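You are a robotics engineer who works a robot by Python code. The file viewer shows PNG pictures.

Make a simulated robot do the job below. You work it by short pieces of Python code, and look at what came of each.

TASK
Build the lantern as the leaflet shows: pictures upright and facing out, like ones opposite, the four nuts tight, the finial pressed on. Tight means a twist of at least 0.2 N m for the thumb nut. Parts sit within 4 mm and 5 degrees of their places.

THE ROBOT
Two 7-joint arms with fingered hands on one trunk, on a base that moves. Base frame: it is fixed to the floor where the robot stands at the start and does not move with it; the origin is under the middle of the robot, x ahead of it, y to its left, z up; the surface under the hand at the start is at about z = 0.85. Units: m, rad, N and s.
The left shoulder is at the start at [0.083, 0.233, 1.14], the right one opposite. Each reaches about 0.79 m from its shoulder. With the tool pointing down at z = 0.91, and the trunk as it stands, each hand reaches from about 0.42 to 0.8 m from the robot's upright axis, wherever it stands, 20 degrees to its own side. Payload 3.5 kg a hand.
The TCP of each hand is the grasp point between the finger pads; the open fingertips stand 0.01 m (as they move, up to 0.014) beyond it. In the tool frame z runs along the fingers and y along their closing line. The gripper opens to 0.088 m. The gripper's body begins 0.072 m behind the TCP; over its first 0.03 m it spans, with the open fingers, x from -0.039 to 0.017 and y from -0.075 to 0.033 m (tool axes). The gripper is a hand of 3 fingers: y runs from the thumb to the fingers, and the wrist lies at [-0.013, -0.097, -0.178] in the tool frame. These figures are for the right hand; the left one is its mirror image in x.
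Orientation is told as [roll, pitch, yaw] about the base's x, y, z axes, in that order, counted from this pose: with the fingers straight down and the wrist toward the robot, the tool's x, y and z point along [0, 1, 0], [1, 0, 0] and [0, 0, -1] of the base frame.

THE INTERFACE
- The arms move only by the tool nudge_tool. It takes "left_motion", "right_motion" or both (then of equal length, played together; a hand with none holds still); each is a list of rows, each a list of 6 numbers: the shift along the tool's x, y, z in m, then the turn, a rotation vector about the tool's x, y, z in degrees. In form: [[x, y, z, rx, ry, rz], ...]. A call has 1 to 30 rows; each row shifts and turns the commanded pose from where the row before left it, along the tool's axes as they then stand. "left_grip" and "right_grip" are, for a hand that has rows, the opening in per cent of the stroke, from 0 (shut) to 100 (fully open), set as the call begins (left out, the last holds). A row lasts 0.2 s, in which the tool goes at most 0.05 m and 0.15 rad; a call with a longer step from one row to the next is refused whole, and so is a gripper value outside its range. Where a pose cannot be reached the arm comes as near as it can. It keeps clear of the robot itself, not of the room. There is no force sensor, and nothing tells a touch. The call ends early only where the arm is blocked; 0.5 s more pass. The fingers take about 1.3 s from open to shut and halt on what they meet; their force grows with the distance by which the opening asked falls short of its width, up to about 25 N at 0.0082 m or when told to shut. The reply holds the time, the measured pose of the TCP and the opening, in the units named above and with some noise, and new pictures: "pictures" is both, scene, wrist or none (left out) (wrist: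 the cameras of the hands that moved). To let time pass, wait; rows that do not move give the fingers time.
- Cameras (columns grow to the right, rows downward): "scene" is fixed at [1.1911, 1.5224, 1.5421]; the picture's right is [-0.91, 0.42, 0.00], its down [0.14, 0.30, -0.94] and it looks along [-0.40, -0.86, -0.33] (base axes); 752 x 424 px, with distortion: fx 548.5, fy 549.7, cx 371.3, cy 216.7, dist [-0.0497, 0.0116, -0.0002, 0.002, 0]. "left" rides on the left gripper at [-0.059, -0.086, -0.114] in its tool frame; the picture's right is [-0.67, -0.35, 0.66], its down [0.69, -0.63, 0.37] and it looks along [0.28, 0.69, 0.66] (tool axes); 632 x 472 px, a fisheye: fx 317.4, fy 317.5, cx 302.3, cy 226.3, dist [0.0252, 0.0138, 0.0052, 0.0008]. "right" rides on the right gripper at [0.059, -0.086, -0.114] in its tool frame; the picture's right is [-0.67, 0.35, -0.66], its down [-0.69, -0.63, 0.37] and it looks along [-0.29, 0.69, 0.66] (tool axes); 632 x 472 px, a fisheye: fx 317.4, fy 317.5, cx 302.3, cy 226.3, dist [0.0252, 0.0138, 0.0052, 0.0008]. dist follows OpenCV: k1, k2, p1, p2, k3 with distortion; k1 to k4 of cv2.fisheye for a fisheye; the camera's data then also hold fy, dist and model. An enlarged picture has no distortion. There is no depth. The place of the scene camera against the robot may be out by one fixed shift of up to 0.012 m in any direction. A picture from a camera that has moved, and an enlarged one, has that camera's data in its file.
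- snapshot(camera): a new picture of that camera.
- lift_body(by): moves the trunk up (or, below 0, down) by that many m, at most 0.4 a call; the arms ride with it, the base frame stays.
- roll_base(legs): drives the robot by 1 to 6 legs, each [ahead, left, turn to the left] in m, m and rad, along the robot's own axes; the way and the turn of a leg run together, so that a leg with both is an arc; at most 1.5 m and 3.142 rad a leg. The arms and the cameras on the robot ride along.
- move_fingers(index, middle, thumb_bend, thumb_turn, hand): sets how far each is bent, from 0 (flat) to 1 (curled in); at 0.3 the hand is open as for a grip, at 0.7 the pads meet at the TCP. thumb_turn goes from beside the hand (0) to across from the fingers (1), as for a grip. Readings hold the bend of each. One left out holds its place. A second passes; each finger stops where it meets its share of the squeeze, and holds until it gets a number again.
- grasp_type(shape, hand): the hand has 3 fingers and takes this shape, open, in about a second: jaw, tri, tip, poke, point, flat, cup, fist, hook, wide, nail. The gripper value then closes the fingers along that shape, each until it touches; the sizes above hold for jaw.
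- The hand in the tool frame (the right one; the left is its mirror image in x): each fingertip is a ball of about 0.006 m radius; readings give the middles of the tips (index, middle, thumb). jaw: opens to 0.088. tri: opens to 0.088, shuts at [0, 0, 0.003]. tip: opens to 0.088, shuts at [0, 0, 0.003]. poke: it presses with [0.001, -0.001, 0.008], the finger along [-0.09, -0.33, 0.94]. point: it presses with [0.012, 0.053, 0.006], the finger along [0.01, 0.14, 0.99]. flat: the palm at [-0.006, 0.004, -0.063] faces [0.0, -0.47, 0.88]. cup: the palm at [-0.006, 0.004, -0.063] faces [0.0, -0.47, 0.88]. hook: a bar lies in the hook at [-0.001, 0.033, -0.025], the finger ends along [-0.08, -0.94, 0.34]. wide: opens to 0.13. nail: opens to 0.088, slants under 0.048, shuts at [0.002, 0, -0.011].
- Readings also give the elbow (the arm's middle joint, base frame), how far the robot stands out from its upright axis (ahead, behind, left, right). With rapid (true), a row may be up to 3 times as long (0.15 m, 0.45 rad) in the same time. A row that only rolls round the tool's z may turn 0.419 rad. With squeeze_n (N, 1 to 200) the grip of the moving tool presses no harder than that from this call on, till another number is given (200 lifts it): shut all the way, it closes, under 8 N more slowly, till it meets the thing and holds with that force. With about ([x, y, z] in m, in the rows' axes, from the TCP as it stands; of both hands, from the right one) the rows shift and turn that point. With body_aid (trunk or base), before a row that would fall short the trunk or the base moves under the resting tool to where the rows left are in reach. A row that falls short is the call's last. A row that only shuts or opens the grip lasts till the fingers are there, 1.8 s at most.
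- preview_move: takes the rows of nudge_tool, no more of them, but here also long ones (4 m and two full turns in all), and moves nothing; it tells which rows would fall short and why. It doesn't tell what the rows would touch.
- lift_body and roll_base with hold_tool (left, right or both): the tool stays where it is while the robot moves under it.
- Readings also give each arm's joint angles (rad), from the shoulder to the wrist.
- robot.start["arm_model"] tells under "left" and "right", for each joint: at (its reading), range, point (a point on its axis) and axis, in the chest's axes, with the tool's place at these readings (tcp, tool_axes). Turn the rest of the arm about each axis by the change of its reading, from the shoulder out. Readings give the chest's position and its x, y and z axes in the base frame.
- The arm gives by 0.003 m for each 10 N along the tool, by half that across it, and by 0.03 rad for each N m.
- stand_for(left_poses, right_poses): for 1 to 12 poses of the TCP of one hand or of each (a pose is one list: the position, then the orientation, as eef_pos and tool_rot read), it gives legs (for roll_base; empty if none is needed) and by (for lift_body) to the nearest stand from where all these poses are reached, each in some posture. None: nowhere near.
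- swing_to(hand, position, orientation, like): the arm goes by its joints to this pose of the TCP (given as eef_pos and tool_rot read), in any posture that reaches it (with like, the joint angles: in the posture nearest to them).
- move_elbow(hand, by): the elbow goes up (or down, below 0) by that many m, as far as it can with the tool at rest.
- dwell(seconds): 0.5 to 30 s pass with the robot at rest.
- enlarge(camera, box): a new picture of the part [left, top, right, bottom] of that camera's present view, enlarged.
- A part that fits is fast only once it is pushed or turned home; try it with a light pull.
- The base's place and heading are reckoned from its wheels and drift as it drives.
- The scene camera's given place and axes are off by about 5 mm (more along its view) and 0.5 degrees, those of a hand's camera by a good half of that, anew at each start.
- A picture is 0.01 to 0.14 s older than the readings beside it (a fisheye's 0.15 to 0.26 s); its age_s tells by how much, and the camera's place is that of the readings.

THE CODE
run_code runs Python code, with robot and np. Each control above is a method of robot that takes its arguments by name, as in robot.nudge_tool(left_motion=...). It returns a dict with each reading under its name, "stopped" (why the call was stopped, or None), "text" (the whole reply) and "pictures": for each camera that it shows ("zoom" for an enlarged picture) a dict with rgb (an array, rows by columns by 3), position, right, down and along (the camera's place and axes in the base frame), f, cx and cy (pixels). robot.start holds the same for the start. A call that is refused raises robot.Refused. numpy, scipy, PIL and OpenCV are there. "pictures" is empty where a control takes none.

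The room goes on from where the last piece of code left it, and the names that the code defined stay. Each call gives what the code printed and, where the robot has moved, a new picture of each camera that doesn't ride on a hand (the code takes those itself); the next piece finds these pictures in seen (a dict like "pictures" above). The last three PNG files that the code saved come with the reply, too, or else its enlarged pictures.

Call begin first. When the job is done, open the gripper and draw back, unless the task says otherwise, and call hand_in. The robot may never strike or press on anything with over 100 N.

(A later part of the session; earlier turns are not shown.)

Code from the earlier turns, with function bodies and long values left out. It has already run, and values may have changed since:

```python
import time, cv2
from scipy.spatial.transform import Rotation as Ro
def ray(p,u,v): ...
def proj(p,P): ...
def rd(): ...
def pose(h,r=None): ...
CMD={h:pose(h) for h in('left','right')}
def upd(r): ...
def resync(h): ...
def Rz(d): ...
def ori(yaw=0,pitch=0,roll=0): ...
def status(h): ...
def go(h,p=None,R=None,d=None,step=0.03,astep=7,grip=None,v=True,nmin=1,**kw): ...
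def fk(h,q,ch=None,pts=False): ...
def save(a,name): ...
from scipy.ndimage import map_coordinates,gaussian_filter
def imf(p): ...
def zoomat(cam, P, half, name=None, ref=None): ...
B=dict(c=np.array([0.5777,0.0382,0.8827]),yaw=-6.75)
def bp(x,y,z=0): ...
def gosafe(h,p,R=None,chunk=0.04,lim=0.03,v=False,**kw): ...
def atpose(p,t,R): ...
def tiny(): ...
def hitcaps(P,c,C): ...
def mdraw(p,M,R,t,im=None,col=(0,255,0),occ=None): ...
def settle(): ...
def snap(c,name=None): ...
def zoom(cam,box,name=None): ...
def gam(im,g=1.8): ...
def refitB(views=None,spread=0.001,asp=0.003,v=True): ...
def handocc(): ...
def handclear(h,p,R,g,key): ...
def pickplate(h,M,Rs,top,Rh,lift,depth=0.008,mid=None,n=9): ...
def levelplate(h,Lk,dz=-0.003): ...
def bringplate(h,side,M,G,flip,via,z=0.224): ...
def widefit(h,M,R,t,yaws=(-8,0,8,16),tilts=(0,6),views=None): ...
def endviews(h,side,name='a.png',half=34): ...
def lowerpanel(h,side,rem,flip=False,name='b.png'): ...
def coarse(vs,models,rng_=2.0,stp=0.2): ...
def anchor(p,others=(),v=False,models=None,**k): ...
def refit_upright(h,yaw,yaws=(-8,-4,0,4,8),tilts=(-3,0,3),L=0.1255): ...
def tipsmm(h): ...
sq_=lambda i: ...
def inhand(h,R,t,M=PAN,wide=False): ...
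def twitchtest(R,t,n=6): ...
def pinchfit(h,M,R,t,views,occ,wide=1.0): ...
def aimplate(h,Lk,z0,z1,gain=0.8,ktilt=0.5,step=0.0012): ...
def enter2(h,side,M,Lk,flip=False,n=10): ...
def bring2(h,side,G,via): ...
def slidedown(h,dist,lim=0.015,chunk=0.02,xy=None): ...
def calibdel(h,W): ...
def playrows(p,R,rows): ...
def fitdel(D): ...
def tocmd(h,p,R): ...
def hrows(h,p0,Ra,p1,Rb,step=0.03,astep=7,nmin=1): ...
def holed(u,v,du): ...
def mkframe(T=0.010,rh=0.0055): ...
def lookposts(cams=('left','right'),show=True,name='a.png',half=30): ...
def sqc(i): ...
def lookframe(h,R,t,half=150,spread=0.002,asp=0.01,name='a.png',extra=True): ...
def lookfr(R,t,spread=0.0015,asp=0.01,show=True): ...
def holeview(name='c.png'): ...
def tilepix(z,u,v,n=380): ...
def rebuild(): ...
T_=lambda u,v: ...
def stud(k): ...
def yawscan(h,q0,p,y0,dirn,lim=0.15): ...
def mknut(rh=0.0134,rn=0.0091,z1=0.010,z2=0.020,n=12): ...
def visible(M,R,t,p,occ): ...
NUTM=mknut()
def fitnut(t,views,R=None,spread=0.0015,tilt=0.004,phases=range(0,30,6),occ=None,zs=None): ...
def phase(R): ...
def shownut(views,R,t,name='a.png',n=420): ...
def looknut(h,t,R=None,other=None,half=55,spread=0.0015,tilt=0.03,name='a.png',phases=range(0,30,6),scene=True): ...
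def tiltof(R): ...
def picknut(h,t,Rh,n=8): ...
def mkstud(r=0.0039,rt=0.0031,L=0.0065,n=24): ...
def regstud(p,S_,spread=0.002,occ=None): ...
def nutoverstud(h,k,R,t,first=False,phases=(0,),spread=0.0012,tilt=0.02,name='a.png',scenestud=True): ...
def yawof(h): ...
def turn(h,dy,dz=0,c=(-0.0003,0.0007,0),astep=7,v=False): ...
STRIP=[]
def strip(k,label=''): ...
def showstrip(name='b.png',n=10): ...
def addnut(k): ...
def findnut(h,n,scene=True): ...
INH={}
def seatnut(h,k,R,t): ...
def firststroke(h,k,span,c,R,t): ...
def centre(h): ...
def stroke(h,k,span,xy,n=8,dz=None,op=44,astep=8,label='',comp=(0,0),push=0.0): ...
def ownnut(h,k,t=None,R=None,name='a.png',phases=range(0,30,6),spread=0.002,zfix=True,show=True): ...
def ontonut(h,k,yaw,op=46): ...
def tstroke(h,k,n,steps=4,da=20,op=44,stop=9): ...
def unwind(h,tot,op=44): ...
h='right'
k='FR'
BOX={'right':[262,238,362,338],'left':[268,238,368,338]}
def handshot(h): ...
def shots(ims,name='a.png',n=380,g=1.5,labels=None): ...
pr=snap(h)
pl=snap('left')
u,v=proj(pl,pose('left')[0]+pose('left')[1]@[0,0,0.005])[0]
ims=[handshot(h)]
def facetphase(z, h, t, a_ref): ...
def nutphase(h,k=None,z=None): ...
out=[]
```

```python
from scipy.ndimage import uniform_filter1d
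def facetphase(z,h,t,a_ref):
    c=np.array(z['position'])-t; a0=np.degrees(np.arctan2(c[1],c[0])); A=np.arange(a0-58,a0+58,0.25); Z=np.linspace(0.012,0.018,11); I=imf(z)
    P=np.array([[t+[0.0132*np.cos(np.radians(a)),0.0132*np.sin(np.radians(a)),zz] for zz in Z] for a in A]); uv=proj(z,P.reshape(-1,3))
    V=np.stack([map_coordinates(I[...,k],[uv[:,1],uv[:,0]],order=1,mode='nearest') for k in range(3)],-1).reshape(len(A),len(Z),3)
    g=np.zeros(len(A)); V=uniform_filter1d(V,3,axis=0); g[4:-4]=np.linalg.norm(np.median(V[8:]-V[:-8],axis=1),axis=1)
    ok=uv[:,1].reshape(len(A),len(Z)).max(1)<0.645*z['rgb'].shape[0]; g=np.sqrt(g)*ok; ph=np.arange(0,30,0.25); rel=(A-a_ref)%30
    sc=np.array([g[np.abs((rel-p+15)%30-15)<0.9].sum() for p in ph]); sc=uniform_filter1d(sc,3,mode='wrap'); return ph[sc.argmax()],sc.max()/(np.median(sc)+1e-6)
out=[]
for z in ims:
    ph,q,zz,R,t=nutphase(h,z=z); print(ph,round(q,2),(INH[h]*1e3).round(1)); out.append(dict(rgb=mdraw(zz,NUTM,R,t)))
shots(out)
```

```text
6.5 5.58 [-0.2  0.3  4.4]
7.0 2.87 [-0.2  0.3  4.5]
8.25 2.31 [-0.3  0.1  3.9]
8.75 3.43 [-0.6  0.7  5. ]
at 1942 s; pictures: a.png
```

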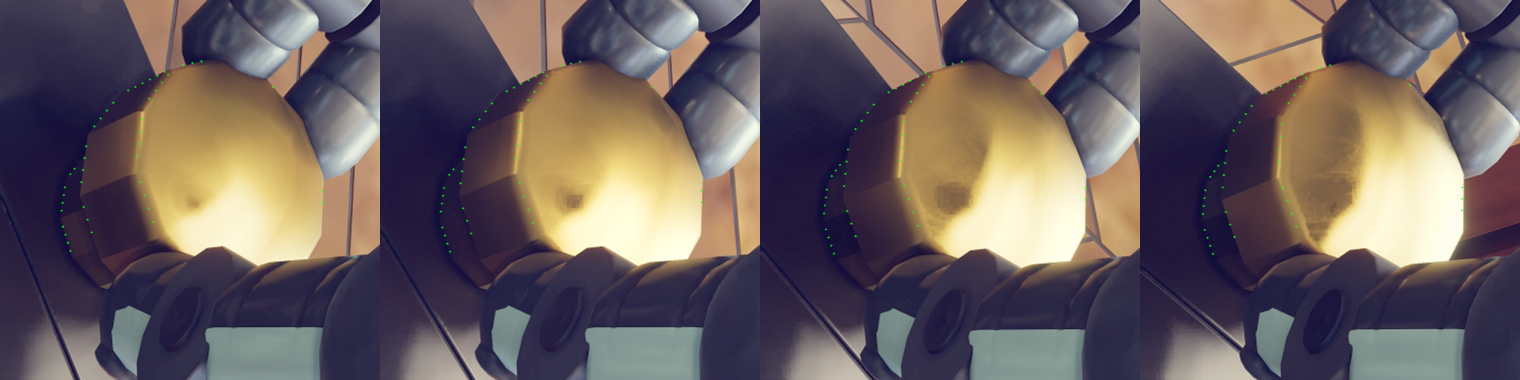

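```python
def tstroke(h,k,n,steps=4,da=20,stop=10,close=True):
    cn=(-0.0003 if h=='left' else 0.0003,0.0007,0)
    if close: go(h,grip=0,squeeze_n=n,v=False)
    ph,q,z,_,_=nutphase(h); out=[]; tot=0; slip=0; Z=[z]; inh=(INH[h]*1e3).round(1); ae0=np.degrees(Ro.from_matrix(pose(h)[1]@CMD[h][1].T).as_rotvec())[2]
    for i in range(steps):
        if not turn(h,-da,dz=-0.00125*da/360,c=cn,astep=4): break
        tot+=da; p2,q,z,_,_=nutphase(h); sl=(p2-ph+5)%30-5; ph=p2; slip+=sl; Z.append(z)
        ae=np.degrees(Ro.from_matrix(pose(h)[1]@CMD[h][1].T).as_rotvec())[2]; out.append((round(float(sl),1),round(float(q),1),round(float(ae-ae0),1)))
        if slip>stop: break
    c0=B['c'].copy(); y0=B['yaw']; strip(k,'held'); refitB(v=False); print(k,n,'N',inh,out,[x[0] for x in tipsmm(h)],'slip',round(slip,1),'base',((B['c']-c0)*1e3).round(1)[:2],round(B['yaw']-y0,2))
    shots(Z); return tot,slip
def rundown(h,k,n=10,N=8,steps=4):
    for i in range(N):
        tot,slip=tstroke(h,k,n,steps)
        if slip>10: return tot
        unwind(h,tot)
        d=CMD[h][1]@(INH[h]-[0,0.0005,0.0038])*[0.3,0.3,0.4]
        if np.linalg.norm(d)>0.0005: go(h,d=d,v=False)
    return 0
unwind(h,50); STRIP.clear(); tot=rundown(h,'FR',N=8); showstrip(); print(tot,status(h))
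```

```text
FR 10 N [-1.   0.3  3.5] [(0.8, 3.3, 0.5), (-3.2, 3.6, 0.5), (1.5, 2.9, 0.1), (1.0, 5.1, 0.5)] [7.2, -7.7, 0.3] slip 0.0 base [-0.1 -0.5] 0.08
FR 10 N [-3.1  1.2  4.8] [(1.2, 2.9, 0.4), (-1.5, 5.8, 0.0), (1.0, 3.3, 0.2), (3.5, 3.5, 0.4)] [8.6, -6.3, 0.0] slip 4.2 base [0.  0.4] -0.08
FR 10 N [-2.  -0.7  3.3] [(3.5, 3.9, 0.3), (-0.2, 3.7, 0.4), (0.2, 2.7, 0.6), (5.2, 4.8, 0.2)] [8.1, -7.9, -1.3] slip 8.8 base [ 0.  -0.2] 0.03
FR 10 N [-0.7  2.4  3.7] [(13.8, 3.1, 0.4)] [6.9, -7.4, -1.2] slip 13.8 base [0.  0.1] -0.02
20 right pos [ 0.629  -0.0362  1.108 ] rpy [ 0.1 -0.3 20. ] err_mm [-0.8  0.  -1.2] aerr [ 0.  -0.2  0.1] w 0.0217
at 1992 s; pictures: scene, a.png, b.png
```

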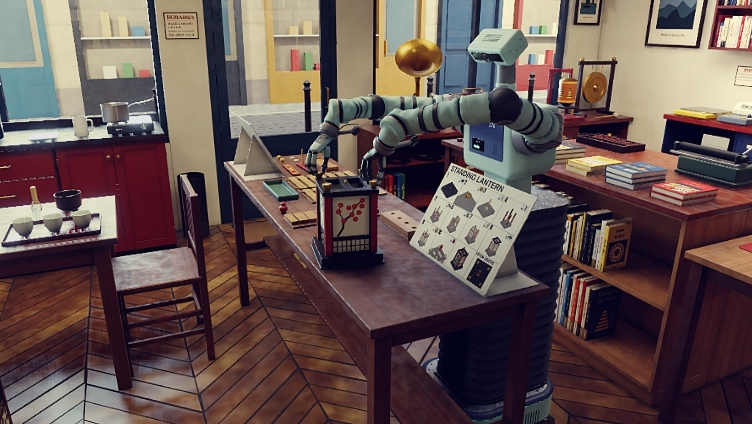

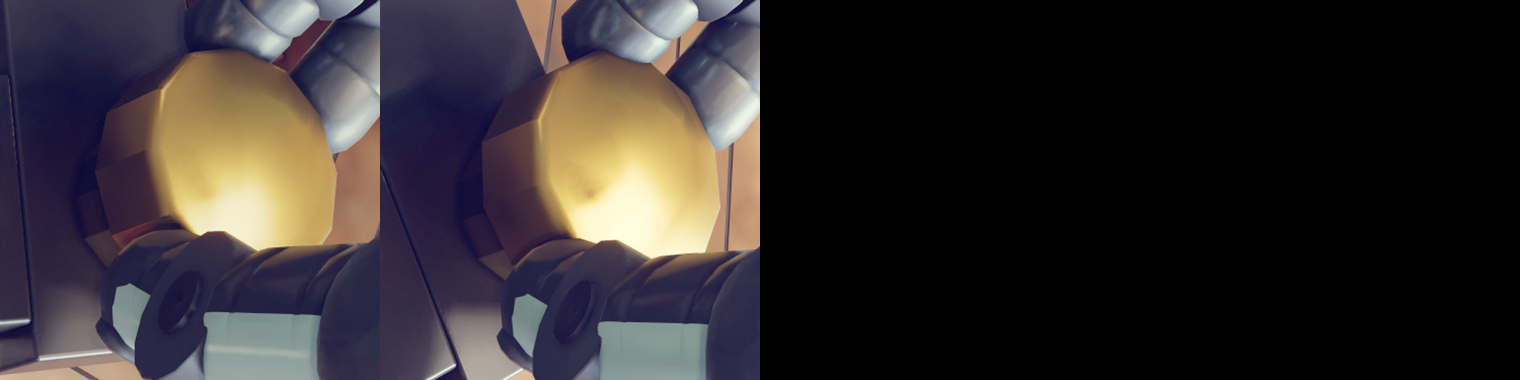

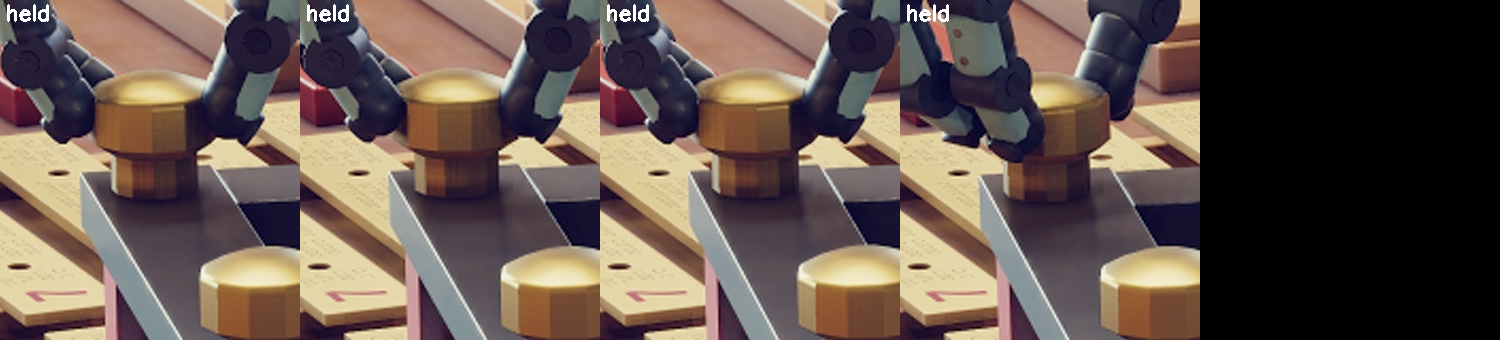

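```python
def camrot(pa,pb):
    # rotation of a hand camera between two pictures, from far features; degrees in the base frame
    a=cv2.cvtColor(pa['rgb'],cv2.COLOR_RGB2GRAY); b=cv2.cvtColor(pb['rgb'],cv2.COLOR_RGB2GRAY)
    f=cv2.goodFeaturesToTrack(a,600,0.01,6); g,st,_=cv2.calcOpticalFlowPyrLK(a,b,f,None,winSize=(15,15),maxLevel=3); f=f[st[:,0]==1,0]; g=g[st[:,0]==1,0]
    A=np.array([ray(pa,*u)[1] for u in f]); Bv=np.array([ray(pa,*u)[1] for u in g]); o=np.array(pa['position']); X=o+A*((0.85-o[2])/np.minimum(A[:,2],-1e-3))[:,None]
    far=~hitcaps(o+A*2,o,[(a_,b_,r*1.5) for a_,b_,r in handocc()])&((X[:,0]>0.9)|(X[:,1]>0.7)|(X[:,1]<-1.2)|(A[:,2]>-0.2))&(np.linalg.norm(f-[302,226],axis=1)<340); A=A[far]; Bv=Bv[far]; k=np.ones(len(A),bool)
    for i in range(6):
        r=Ro.align_vectors(A[k],Bv[k])[0]; e=np.linalg.norm(A-r.apply(Bv),axis=1); k=e<max(2*np.median(e),0.0004)
    return np.degrees(r.as_rotvec()).round(2),int(k.sum()),round(float(np.degrees(np.median(e))),3)
def springback(h,op=44):
    pa=snap(h); qa=np.array(rd()[h+'_joint angles']); go(h,grip=op,nmin=4,v=False); pb=snap(h); print('   spring-back',camrot(pa,pb),'dq',(np.array(rd()[h+'_joint angles'])-qa).round(3))
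springback(h); turn(h,tot,c=(0.0003,0.0007,0))
go('left',grip=0,squeeze_n=18,v=False)
tot,slip=tstroke(h,'FR',200,steps=7,da=10,stop=22); print(status(h),tipsmm(h)); springback(h); refitB()
```

```text
spring-back (array([ 0.02, -0.03, -0.17]), 212, 0.024) dq [ 0.    -0.002 -0.002  0.    -0.003 -0.002  0.007]
FR 200 N [-3.3  0.4  4.1] [(7.8, 5.5, 0.1), (4.2, 5.4, 0.2), (11.0, 3.1, 0.1)] [6.9, -7.2, 1.9] slip 23.0 base [-0. -0.] -0.03
right pos [ 0.6286 -0.0351  1.1092] rpy [ 0.2 -0.2 10.1] err_mm [-1.2  1.   0.2] aerr [ 0.1 -0.2  0.2] w 0.0155 [[6.9, 12.7, 2.2], [-7.2, 15.8, 3.0], [1.9, -15.5, 2.3]]
   spring-back (array([-0.05,  0.06, -0.51]), 224, 0.027) dq [ 0.001  0.    -0.003  0.     0.002 -0.005  0.009]
base moved [-0. -0. -0.] -0.01 -> [0.5748 0.0491 0.8857] -11.34
at 2006 s; pictures: scene, a.png
```

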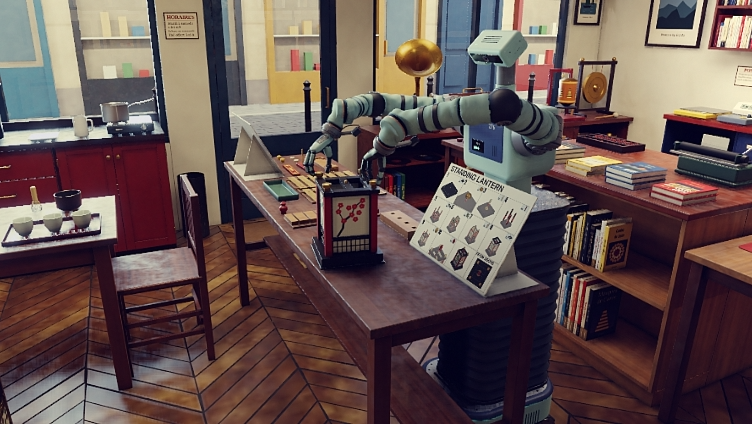

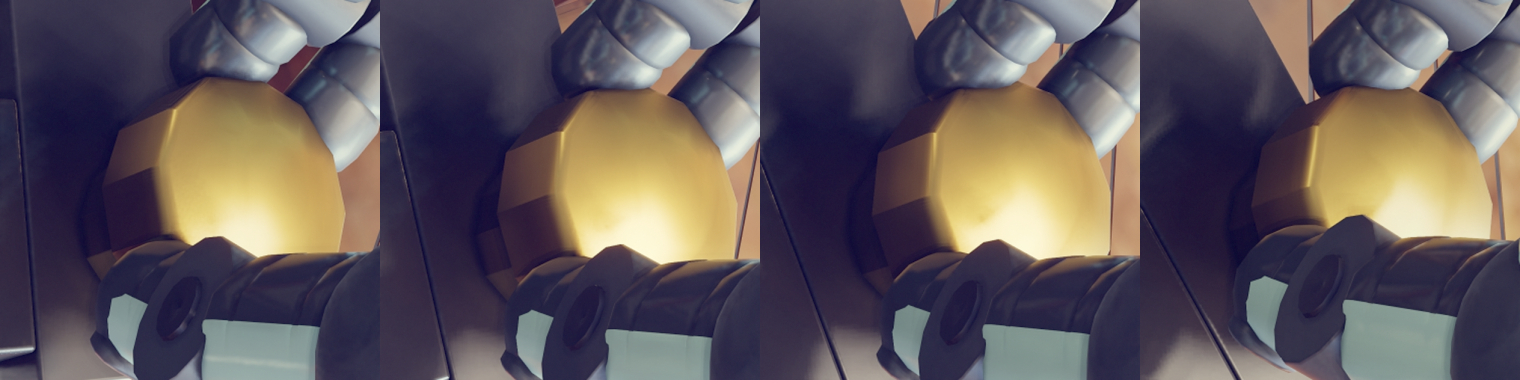

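```python
def recentre(h,zt=0.0027):
    for i in range(2):
        ph,q,z,_,_=nutphase(h); d=INH[h]-[0,0.0006,zt]
        if np.linalg.norm(d)<0.0008: break
        go(h,d=CMD[h][1]@d*0.8,step=0.002,nmin=2,v=False)
    else: ph,q,z,_,_=nutphase(h)
    print('   open: phase',ph,round(q,1),'in hand',(INH[h]*1e3).round(1)); return ph
def tighten(h,k,N=2,steps=4,n=200):
    ph=recentre(h)
    for i in range(N):
        tot,slip=tstroke(h,k,n,steps=steps,da=10,stop=24); springback(h); turn(h,tot,c=(-0.0003 if h=='left' else 0.0003,0.0007,0))
        p2=recentre(h); print('   nut advanced (mod 30)',round((ph-p2+5)%30-5,1),'by slip',round(tot-slip,1)); ph=p2
turn(h,tot,c=(0.0003,0.0007,0)); tighten(h,'FR',N=2)
```

```text
open: phase 4.75 4.5 in hand [0.3 0.2 2.7]
FR 200 N [ 0.5 -0.1  2.7] [(11.0, 2.9, -0.1), (6.2, 3.7, 0.5), (-1.0, 4.3, 0.7), (-1.0, 4.3, 0.7)] [7.9, -6.6, 1.0] slip 15.2 base [-0.  -0.2] 0.05
   spring-back (array([ 0.07, -0.07, -0.5 ]), 213, 0.027) dq [ 0.004 -0.002 -0.001 -0.002  0.001 -0.006  0.012]
   open: phase 8.5 2.1 in hand [0.4 0.8 2.7]
   nut advanced (mod 30) -3.8 by slip 24.8
FR 200 N [-0.8  1.3  5.1] [(11.2, 3.1, 0.4), (10.0, 4.0, 0.4), (1.8, 2.4, 0.5), (0.5, 1.7, 0.2)] [5.0, -7.7, 2.3] slip 23.5 base [0.  0.2] -0.03
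   spring-back (array([ 0.11,  0.13, -0.01]), 212, 0.042) dq [ 0.    -0.005 -0.002  0.    -0.002 -0.002  0.008]
   open: phase 27.25 6.0 in hand [-0.2  0.8  3.3]
   nut advanced (mod 30) 11.2 by slip 16.5
at 2038 s; pictures: scene, a.png
```

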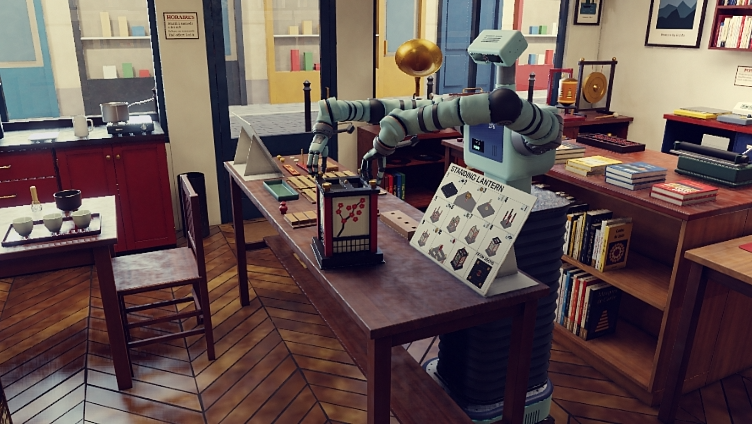

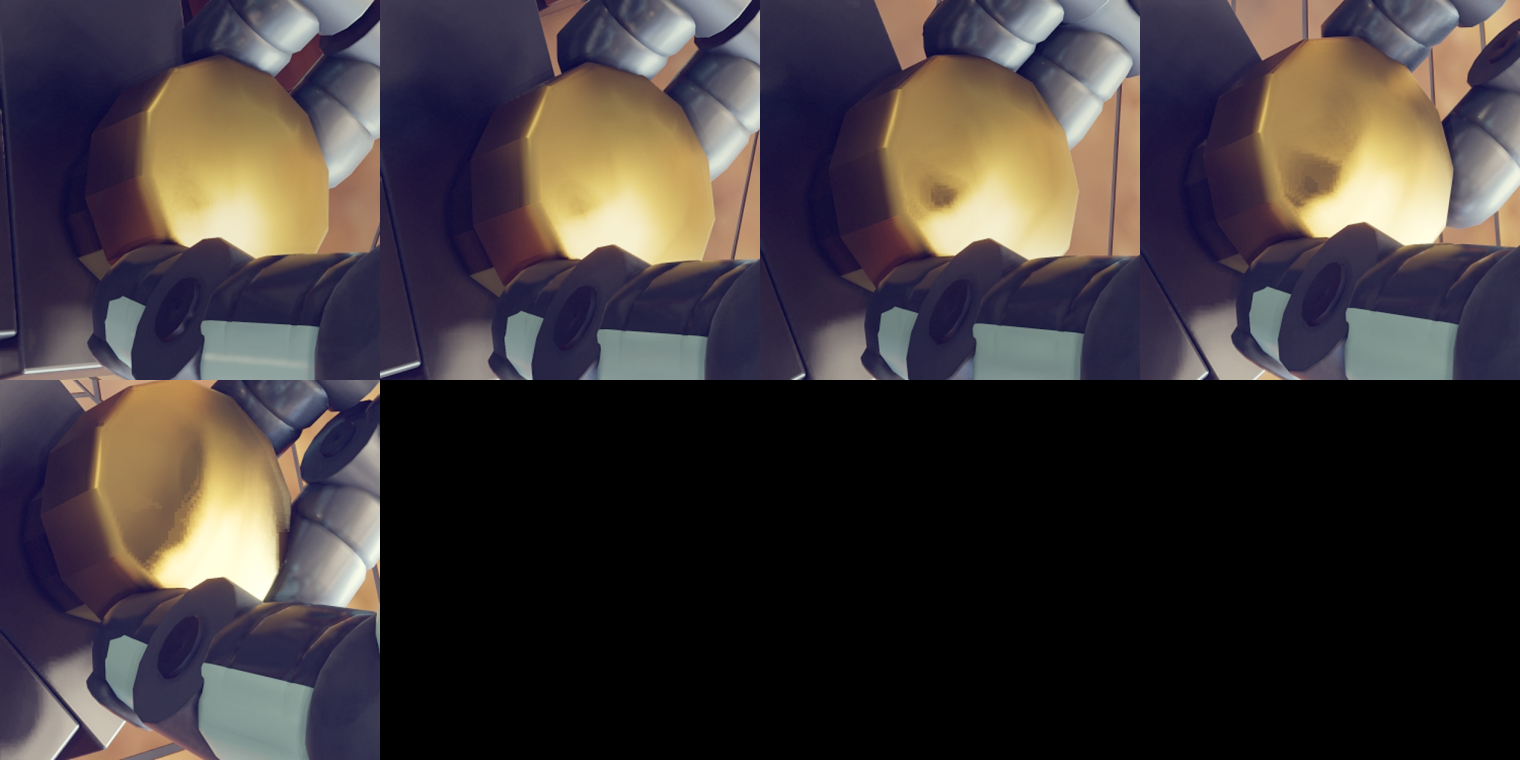

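```python
def ax7(h):
    q=np.array(rd()[h+'_joint angles']); q2=q.copy(); q2[6]+=0.01; return Ro.from_matrix(fk(h,q2)[1]@fk(h,q)[1].T).as_rotvec()/0.01
print(ax7(h), pose(h)[1].T@ax7(h))
def twisttest(h,k,angles=(5,10,15),n=200):
    cn=(-0.0003 if h=='left' else 0.0003,0.0007,0); ph=recentre(h)
    for a in angles:
        go(h,grip=0,squeeze_n=n,v=False); turn(h,-a,c=cn,astep=2.5); upd(robot.dwell(seconds=0.5)); w=rd()[h+'_grip_width']; tp=tipsmm(h)
        pa=snap(h); go(h,grip=44,nmin=4,v=False); pb=snap(h); rv,nk,e=camrot(pa,pb); a7=ax7(h)
        turn(h,a,c=cn); p2,q,z,_,_=nutphase(h); print(k,'twist',a,'w',w,'spring',rv,'-> %.2f Nm'%(-np.radians(rv@a7)/a7[2]/0.03),'nut moved',round((ph-p2+5)%30-5,1),round(q,1)); ph=p2
twisttest(h,'FR',(0,4,8,14)); refitB(); tiny()
```

```text
[ 0.462   0.3878 -0.7976] [0.0049 0.575  0.8181]
   open: phase 27.0 6.2 in hand [0.6 0.4 2. ]
FR twist 0 w 0.0168 spring [-0.04  0.04 -0.01] -> 0.00 Nm nut moved 0.0 5.6
FR twist 4 w 0.0178 spring [-0.01  0.   -0.11] -> 0.06 Nm nut moved 0.0 6.1
FR twist 8 w 0.0157 spring [-0.04  0.06 -0.12] -> 0.07 Nm nut moved 0.2 6.1
FR twist 14 w 0.0142 spring [ 0.    0.05 -0.07] -> 0.05 Nm nut moved 0.0 5.6
base moved [ 0.   0.1 -0. ] 0.01 -> [0.5748 0.0491 0.8857] -11.3
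at 2069 s; pictures: scene, t.png
```

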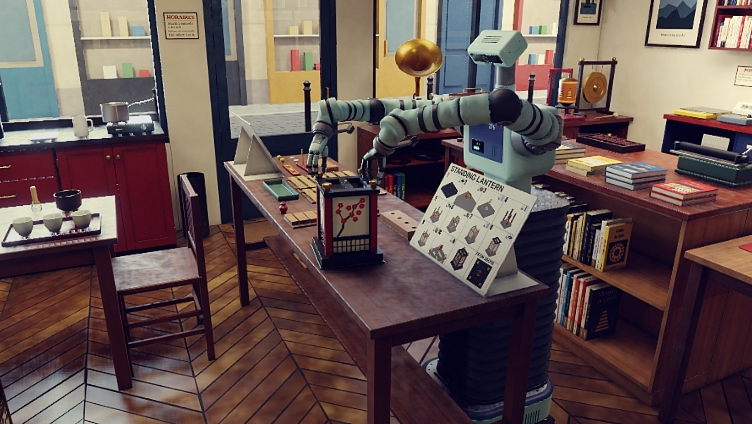

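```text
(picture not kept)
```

```python
recentre('right'); go('right',grip=0,squeeze_n=15,v=False); go('right',d=[0,0,-0.001],v=False)
h='left'; go(h,grip=44,nmin=4,v=False); resync(h); turn(h,10-yawof(h),c=(-0.0003,0.0007,0),astep=8); print(status(h)); recentre(h)
STRIP.clear(); tot=rundown(h,'NL',N=9); showstrip(); print(tot,status(h))
```

```text
open: phase 27.0 5.7 in hand [0.4 0.8 2.5]
left pos [0.5184 0.1279 1.1092] rpy [ 0.   0.  10.2] err_mm [-1.5 -0.7  0.2] aerr [-0.2 -0.   0.2] w 0.0375
   open: phase 24.0 7.0 in hand [-0.8  0.3  2. ]
NL 10 N [-0.7 -0.1  1.9] [(1.8, 6.0, -0.1), (-1.5, 9.8, -0.0), (-0.2, 9.9, -0.4), (1.0, 9.1, 0.0)] [-7.3, 8.1, -1.2] slip 1.0 base [-0.  -0.1] 0.01
NL 10 N [ 0.7 -0.   4.7] [(6.2, 4.7, 0.0), (-3.0, 5.1, 0.2), (17.2, 2.7, -0.2)] [-8.3, 8.2, 0.2] slip 20.5 base [-0.1 -0.2] 0.02
60 left pos [0.5158 0.1294 1.1061] rpy [  0.3   0.  -50.3] err_mm [-4.3  0.5 -1.2] aerr [ 0.1 -0.1 -0.3] w 0.0204
at 2103 s; pictures: scene, a.png, b.png
```

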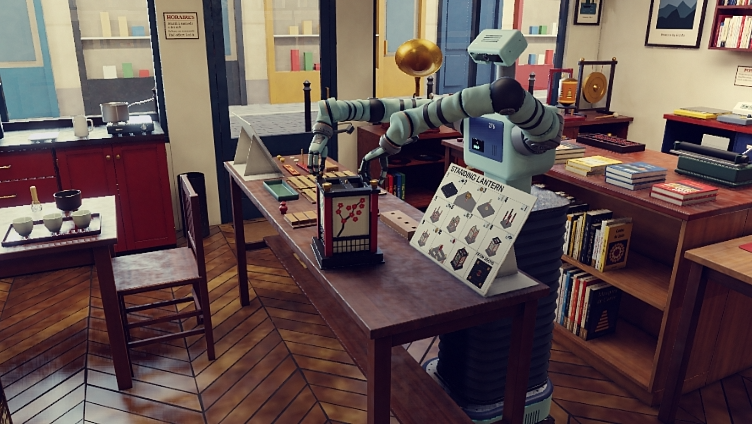

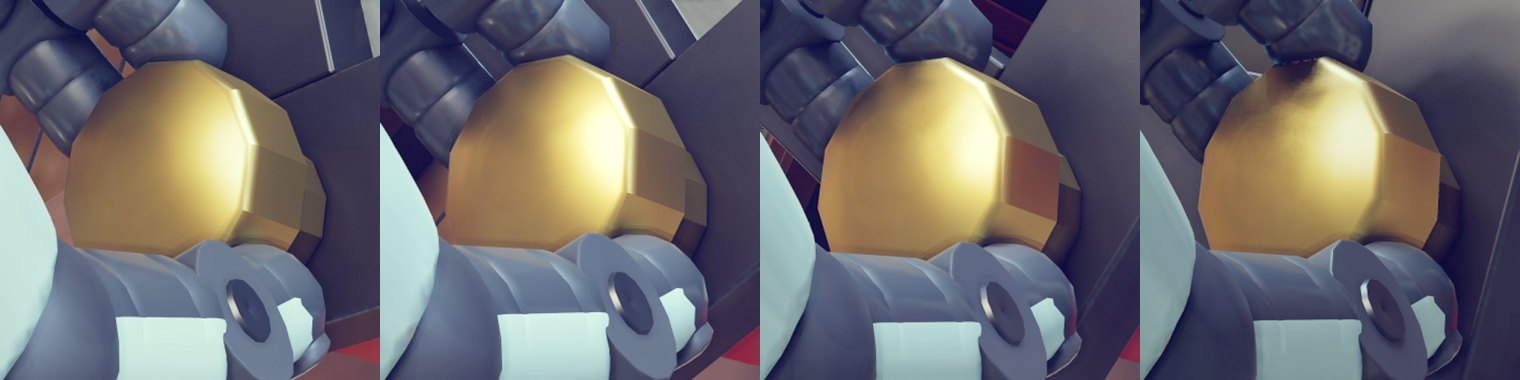

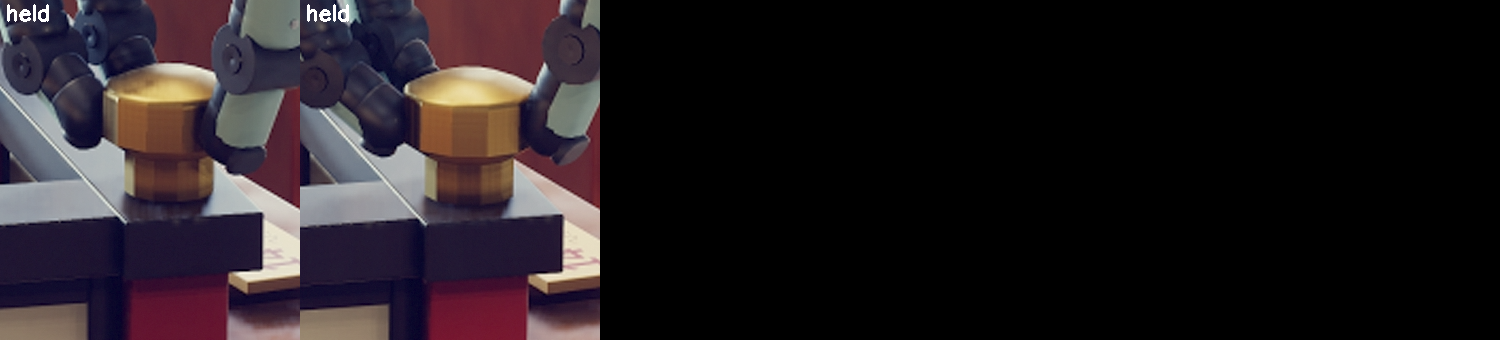

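```python
def tstroke(h,k,n,steps=4,da=20,need=2,frac=0.45):
    cn=(-0.0003 if h=='left' else 0.0003,0.0007,0); xy=pose(h)[0][:2]; acc=np.zeros(3); fx=np.zeros(3)
    go(h,grip=0,squeeze_n=n,v=False)
    ph,q,z,_,_=nutphase(h); out=[]; tot=0; slip=0; run=0; Z=[z]; inh=(INH[h]*1e3).round(1)
    for i in range(steps):
        p,Rm=CMD[h]; ax=p+Rm@np.array(cn); Rn=Rz(-da)@Rm; acc+=fx
        if not go(h,ax-Rn@np.array(cn)+fx+[0,0,-0.00125*da/360],Rn,astep=4,v=False): break
        dev=pose(h)[0][:2]-xy; fx=np.r_[np.clip(-0.35*dev,-0.001,0.001),0]
        tot+=da; p2,q,z,_,_=nutphase(h); sl=(p2-ph+5)%30-5; ph=p2; slip+=sl; Z.append(z); out.append((round(float(sl),1),round(float(q),1)))
        run=run+1 if sl>frac*da else 0
        if run>=need: break
    c0=B['c'].copy(); y0=B['yaw']; strip(k,'held'); refitB(v=False); print(k,n,'N',inh,out,'dev',(dev*1e3).round(1),'slip',round(slip,1),'base',((B['c']-c0)*1e3).round(1)[:2],round(B['yaw']-y0,2))
    shots(Z); ACC[h]=acc; return tot,slip,run>=need
ACC={}
def unwind(h,tot,op=44,opened=False):
    if not opened: go(h,grip=op,nmin=3,v=False)
    cn=np.array((-0.0003 if h=='left' else 0.0003,0.0007,0)); p,Rm=CMD[h]; Rn=Rz(tot)@Rm; go(h,p+Rm@cn-Rn@cn-ACC.pop(h,np.zeros(3)),Rn,astep=8,v=False)
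def rundown(h,k,n=10,N=8,steps=4):
    for i in range(N):
        tot,slip,st=tstroke(h,k,n,steps)
        if st: return tot
        unwind(h,tot); recentre(h)
    return 0
unwind(h,tot); recentre(h); STRIP.clear(); tot=rundown(h,'NL',N=8); showstrip(); print(tot,status(h))
```

```text
open: phase 8.75 3.1 in hand [-0.   0.8  2.9]
NL 10 N [-0.2 -0.2  3.4] [(3.8, 4.3), (0.8, 4.2), (-1.8, 4.1), (1.0, 5.2)] dev [ 0.1 -0.1] slip 3.8 base [-0. -0.] -0.0
   open: phase 22.75 6.6 in hand [-0.6  0.6  2.4]
NL 10 N [-0.4 -0.1  3.6] [(6.0, 5.1), (6.0, 3.4), (7.2, 4.3), (3.5, 4.4)] dev [-0.6  0.6] slip 22.8 base [-0.1 -0.1] 0.01
   open: phase 25.25 6.0 in hand [-0.1  1.1  2.7]
base moved [-0.4  1.  -0. ] 0.28 -> [0.5742 0.0498 0.8857] -10.98
NL 10 N [-0.2  0.4  3.2] [(18.2, 3.2), (5.0, 6.7), (6.2, 6.0), (19.2, 3.7)] dev [2.5 3.2] slip 48.8 base [-0.4  1. ] 0.28
   open: phase 24.75 7.3 in hand [0.5 0.5 3. ]
NL 10 N [1.1 0.7 4.5] [(19.2, 2.8), (18.8, 4.6)] dev [0.2 0.2] slip 38.0 base [-0.  -0.1] 0.08
40 left pos [0.5168 0.1283 1.1041] rpy [  0.6  -0.6 -30. ] err_mm [-2.9 -1.2 -0.5] aerr [ 0.  -0.7 -0. ] w 0.0208
at 2162 s; pictures: scene, a.png, b.png
```

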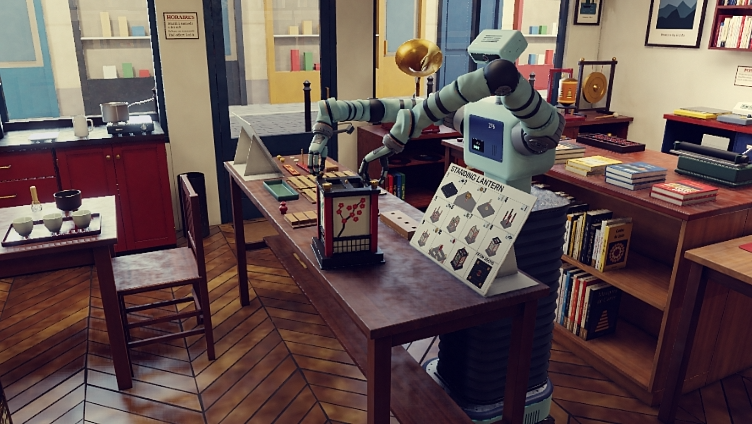

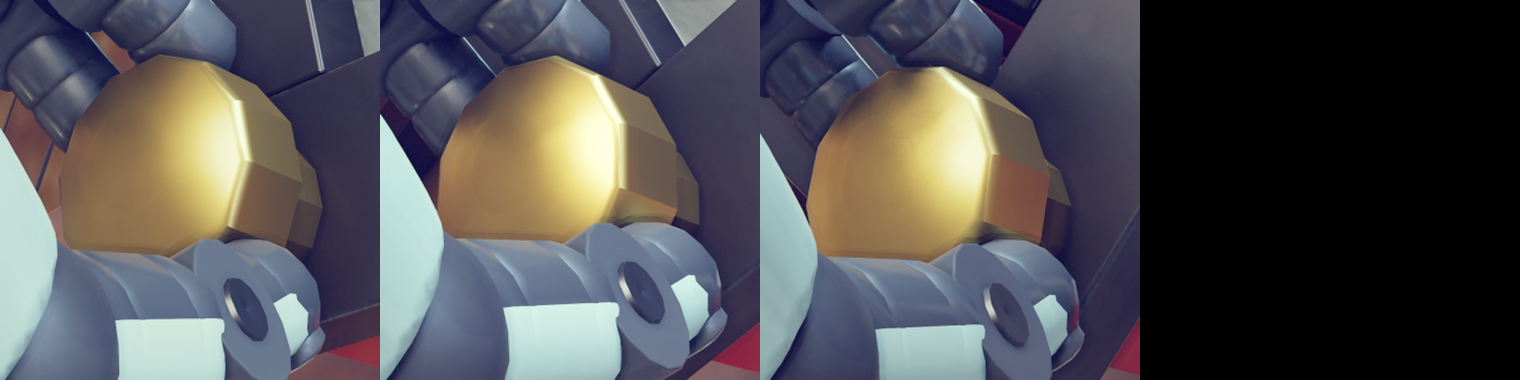

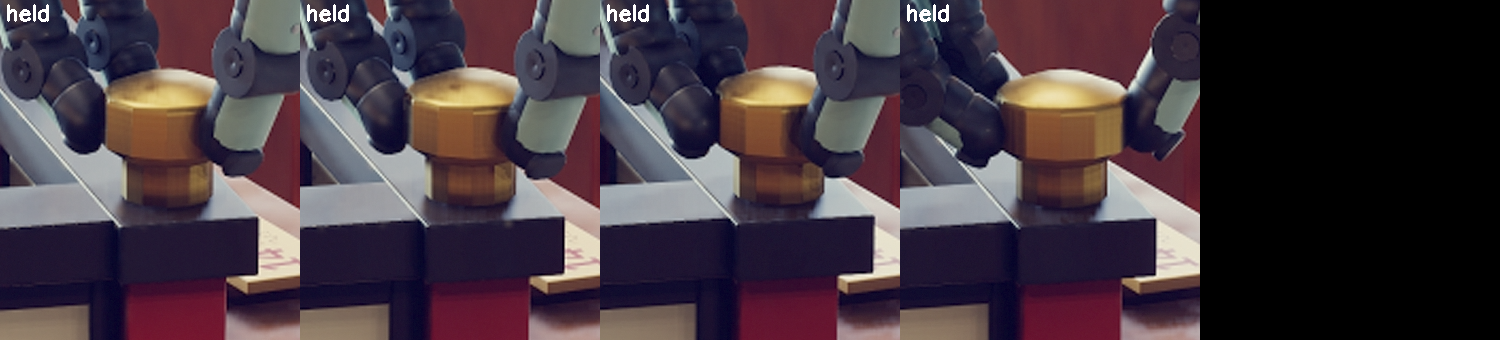

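```python
def tighten(h,k,N=2,steps=4,n=200):
    ph=recentre(h); res=[]
    for i in range(N):
        tot,slip,st=tstroke(h,k,n,steps=steps,da=10,need=9)
        pa=snap(h); go(h,grip=44,nmin=4,v=False); pb=snap(h); rv,nk,e=camrot(pa,pb); a7=ax7(h); tq=-np.radians(rv@a7)/a7[2]/0.03
        unwind(h,tot,opened=True); p2=recentre(h); adv=(ph-p2)%30; adv+=30*np.round((tot-slip-adv)/30); print('   ==> spring',rv,'%.2f Nm'%tq,'nut advanced',round(adv,1),'by slip',round(tot-slip,1)); ph=p2; res.append((tq,adv))
    return res
unwind(h,tot); r=upd(robot.move_elbow(hand=h,by=-0.06)); print(r[h+'_elbow'],status(h)); resync(h)
tighten(h,'NL',N=2); refitB()
```

```text
[0.3076, 0.3649, 1.4026] left pos [0.5168 0.1281 1.1063] rpy [ 0.2 -0.3  9.8] err_mm [-2.7 -1.1  1.7] aerr [ 0.1 -0.3 -0.2] w 0.0387
   open: phase 22.75 7.2 in hand [0.3 0.2 3. ]
NL 200 N [1.3 1.1 4.9] [(8.5, 3.2), (9.0, 2.3), (-4.2, 4.2), (2.5, 6.0)] dev [-1.  -0.7] slip 15.8 base [-0.2  0.4] -0.2
   open: phase 1.0 4.8 in hand [0.4 0.6 2.4]
   ==> spring [ 0.02 -0.   -0.47] 0.28 Nm nut advanced 21.8 by slip 24.2
NL 200 N [0.9 0.5 3.6] [(18.0, 2.9), (9.5, 2.2), (4.2, 2.4), (0.2, 8.8)] dev [0.2 0.5] slip 32.0 base [-0.  -0.1] 0.02
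   open: phase 16.5 3.3 in hand [-0.   0.6  2.8]
   ==> spring [ 0.   0.1 -0.7] 0.38 Nm nut advanced 14.5 by slip 8.0
base moved [-0.   0.1 -0. ] -0.04 -> [0.574  0.0501 0.8857] -11.12
at 2194 s; pictures: scene, a.png
```

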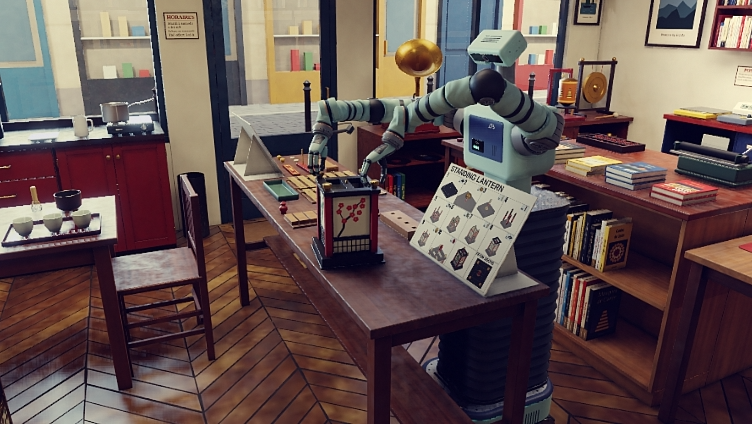

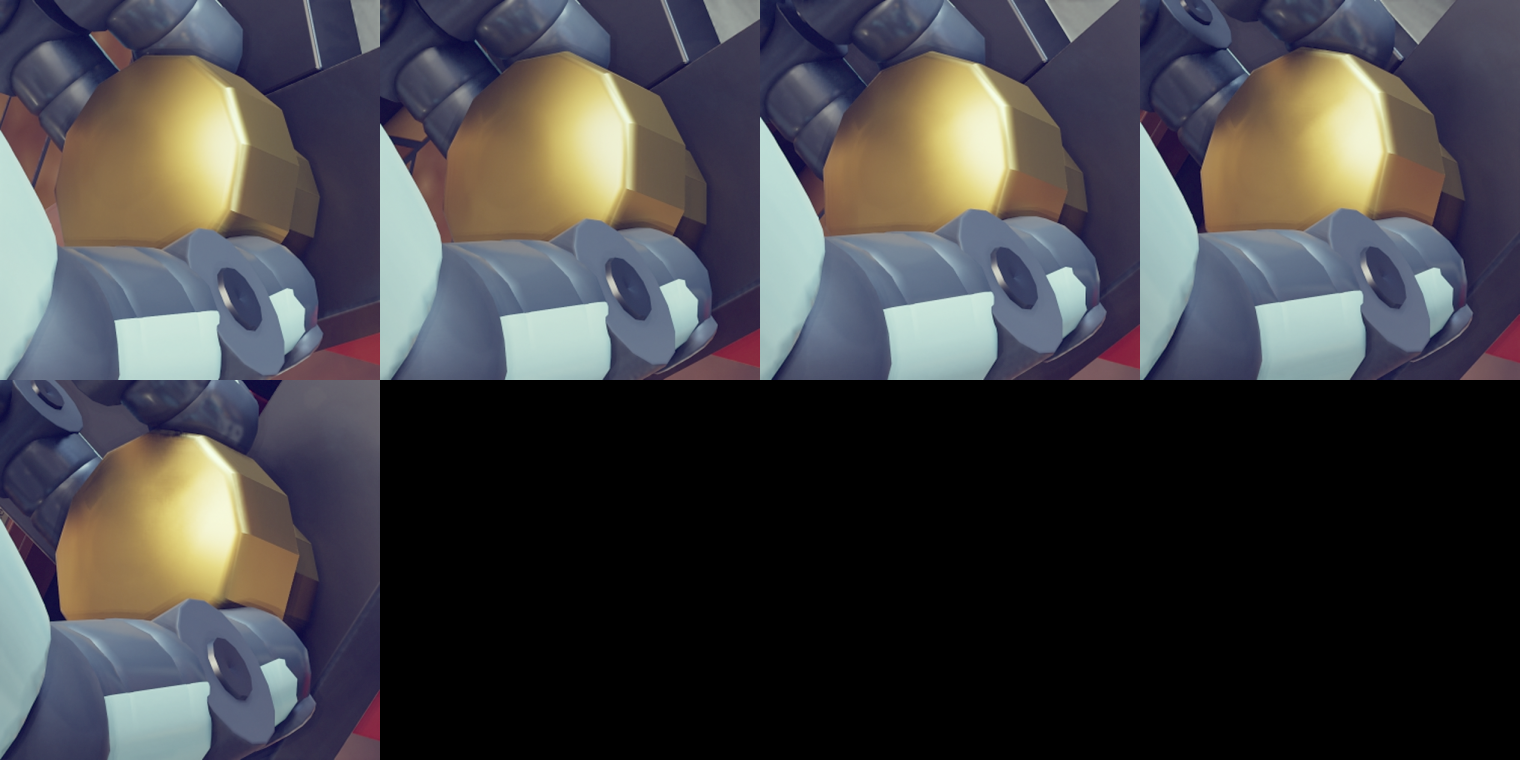

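```python
go('left',grip=0,squeeze_n=15,v=False); go('left',d=[0,0,-0.001],v=False)
go('right',grip=44,nmin=4,v=False); resync('right'); tighten('right','FR',N=1); refitB()
```

```text
open: phase 27.5 5.4 in hand [ 0.2 -0.5  2. ]
FR 200 N [0.5 0.2 2. ] [(9.5, 3.9), (10.0, 3.6), (4.2, 4.6), (1.5, 5.0)] dev [-0.4  1.9] slip 25.2 base [ 0.  -0.1] 0.08
   open: phase 13.0 2.5 in hand [0.2 0.8 3.7]
   ==> spring [-0.06 -0.05 -0.83] 0.46 Nm nut advanced 14.5 by slip 14.8
base moved [-0.   0.1 -0. ] -0.04 -> [0.574  0.0501 0.8857] -11.08
at 2215 s; pictures: scene, a.png
```

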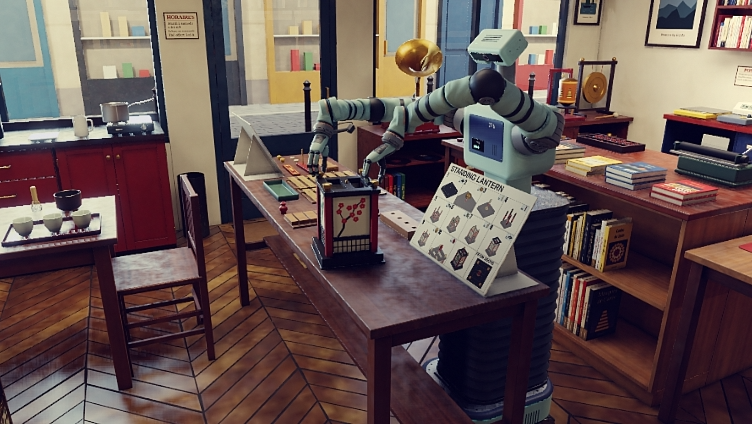

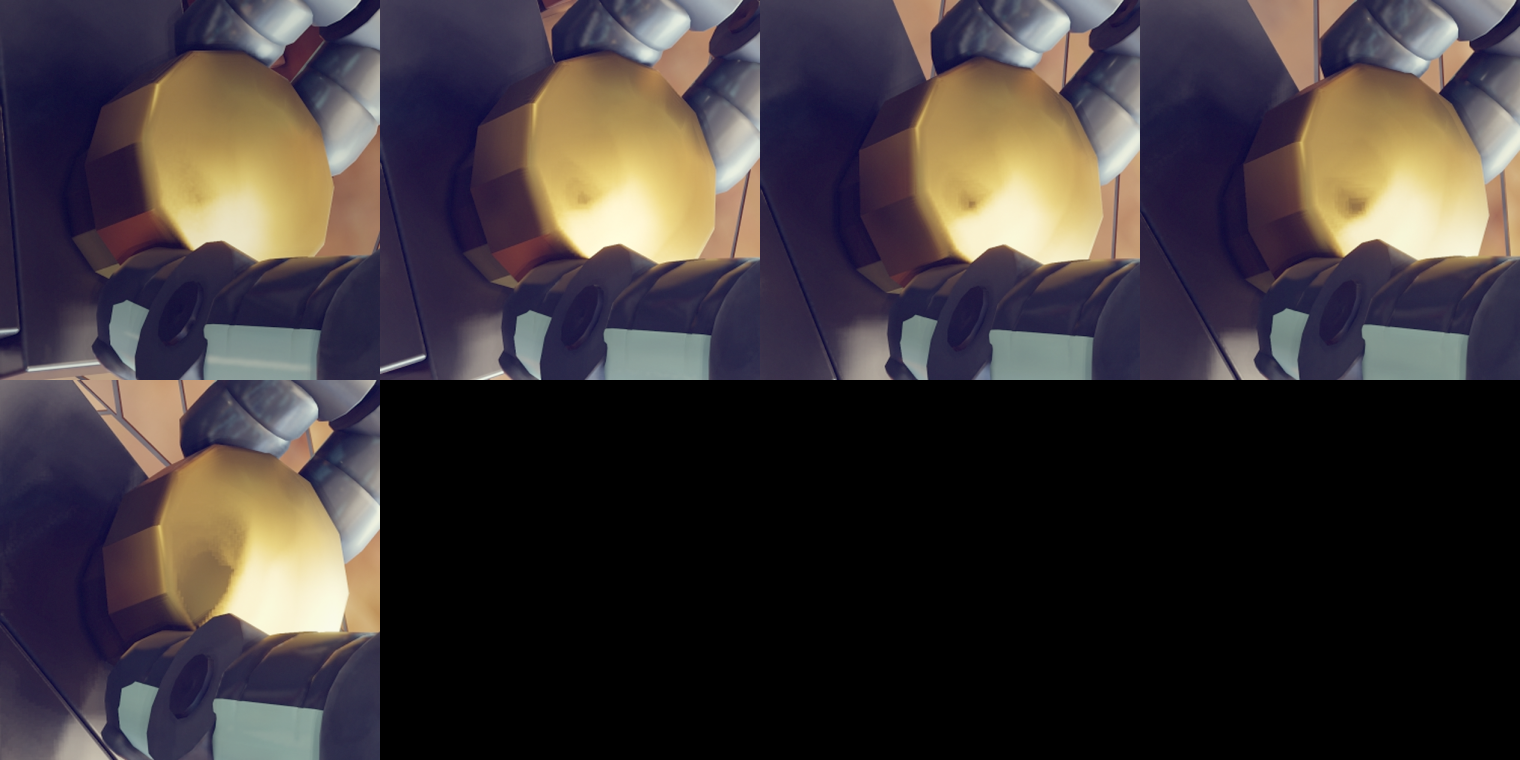

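```python
go('left',grip=44,nmin=4,v=False); resync('left'); go('left',d=[0,0,0.055],step=0.01); resync('right'); go('right',d=[0,0,0.06],step=0.01)
gosafe('right',[0.53,-0.14,1.18],ori(60)); resync('left')
ontonut('left','FL',-35); recentre('left')
ontonut('right','NR',68); recentre('right'); zoomat('scene',bp(0,0,0.24),45,'b.png'); refitB()
```

```text
left pos [0.5167 0.1295 1.1589] rpy [0.1 0.  9.8] err_mm [1.1 1.4 0.9] aerr [-0.1  0.1 -0. ] w 0.039
right pos [ 0.6305 -0.0355  1.1687] rpy [ 0.1  0.1 39.9] err_mm [ 1.3  1.  -0.9] aerr [0. 0. 0.] w 0.0387
right pos [ 0.5307 -0.1388  1.1796] rpy [ 0.1 -0.1 60.3] err_mm [ 0.7  1.2 -0.4] aerr [0.2 0.  0.3] w 0.0387 ('lant', ('f1', 0.111))
left pos [0.6576 0.1092 1.1669] rpy [  0.2  -0.2 -34.7] err_mm [1.5 3.9 2.4] aerr [ 0.1 -0.3  0.3] w 0.0401 ('lant', ('f1', 0.064))
FL [-0.9 -1.4  0. ] 1.37
FL [-2.4 -0.8 -0.1] 1.31 in hand [ 0.4 -1.8  2.2]
left pos [0.654  0.1045 1.1079] rpy [ -0.1  -0.1 -35.2] err_mm [-0.1 -0.7 -1. ] aerr [-0.1 -0.  -0.2] w 0.0401
   open: phase 28.75 4.9 in hand [0.6 0.7 3.3]
right pos [ 0.49   -0.0043  1.1645] rpy [ 0.1  0.1 68.4] err_mm [-1.8  0.8  0. ] aerr [-0.   0.1  0.4] w 0.0397 ('lant', ('thumb', 0.059))
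NR [ 2.7 -0.7  0.1] 1.28
NR [ 3.2 -2.6  0.1] 1.24 in hand [ 0.1 -2.1  4.5]
right pos [ 0.4945 -0.0081  1.1074] rpy [-0.2 -0.3 67.9] err_mm [ 0.5 -0.6  0.1] aerr [ 0.2 -0.3 -0.1] w 0.0397
   open: phase 20.75 2.7 in hand [0.1 0.2 2.7]
base moved [ 0. -0. -0.] 0.01 -> [0.574  0.0501 0.8857] -11.07
at 2249 s; pictures: scene, a.png, b.png
```

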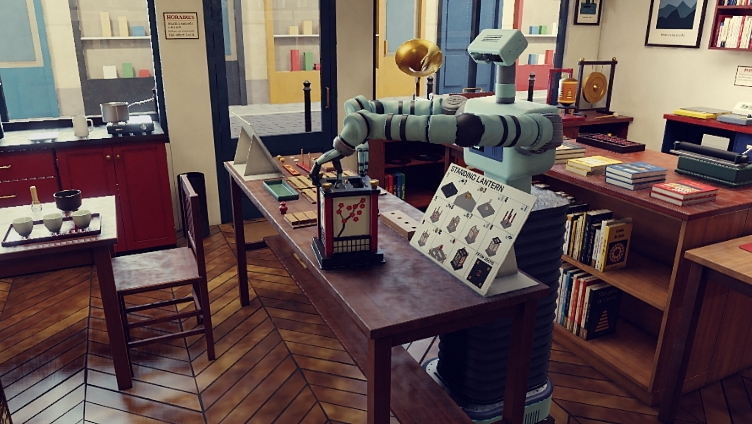

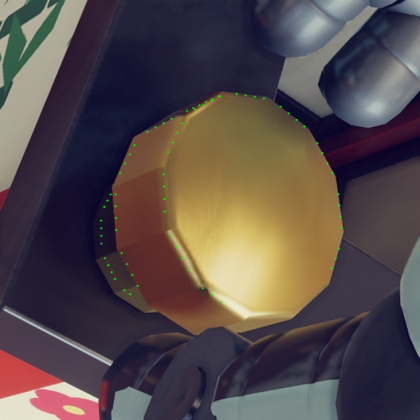

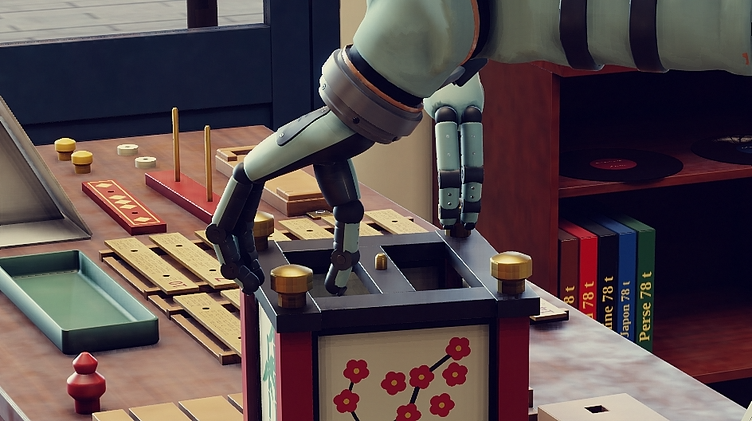

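```python
go('left',grip=0,squeeze_n=15,v=False); go('left',d=[0,0,-0.001],v=False)
h='right'; STRIP.clear(); tot=rundown(h,'NR',N=8); showstrip(); print(tot,status(h))
```

```text
NR 10 N [ 0.5 -0.2  1.8] [(0.8, 5.6), (0.2, 7.2), (0.2, 6.0), (2.2, 4.3)] dev [-0.6 -1.8] slip 3.5 base [0. 0.] -0.01
   open: phase 5.0 8.7 in hand [-0.3  1.1  2.8]
NR 10 N [-0.3  0.1  2.8] [(3.0, 7.7), (-0.5, 5.6), (2.5, 5.1), (0.0, 4.9)] dev [-0.2 -0.9] slip 5.0 base [-0.1 -0.3] 0.07
   open: phase 19.5 2.5 in hand [0.4 1.2 2.4]
NR 10 N [0.6 1.1 2.3] [(0.8, 5.3), (-0.5, 6.2), (3.2, 5.5), (9.2, 5.5)] dev [-0.9 -0.9] slip 12.8 base [0. 0.] 0.01
   open: phase 13.25 5.1 in hand [-0.2  0.7  2.9]
NR 10 N [-0.5  0.   3.2] [(6.8, 5.3), (2.8, 7.5), (16.8, 6.2), (14.8, 4.6)] dev [2.2 2.3] slip 41.0 base [0.  0.2] -0.06
80 right pos [ 0.4951 -0.0064  1.1081] rpy [ -0.1  -0.1 -11.7] err_mm [ 4.5 -1.2  1.3] aerr [-0.1 -0.   0.3] w 0.0189
at 2310 s; pictures: scene, a.png, b.png
```

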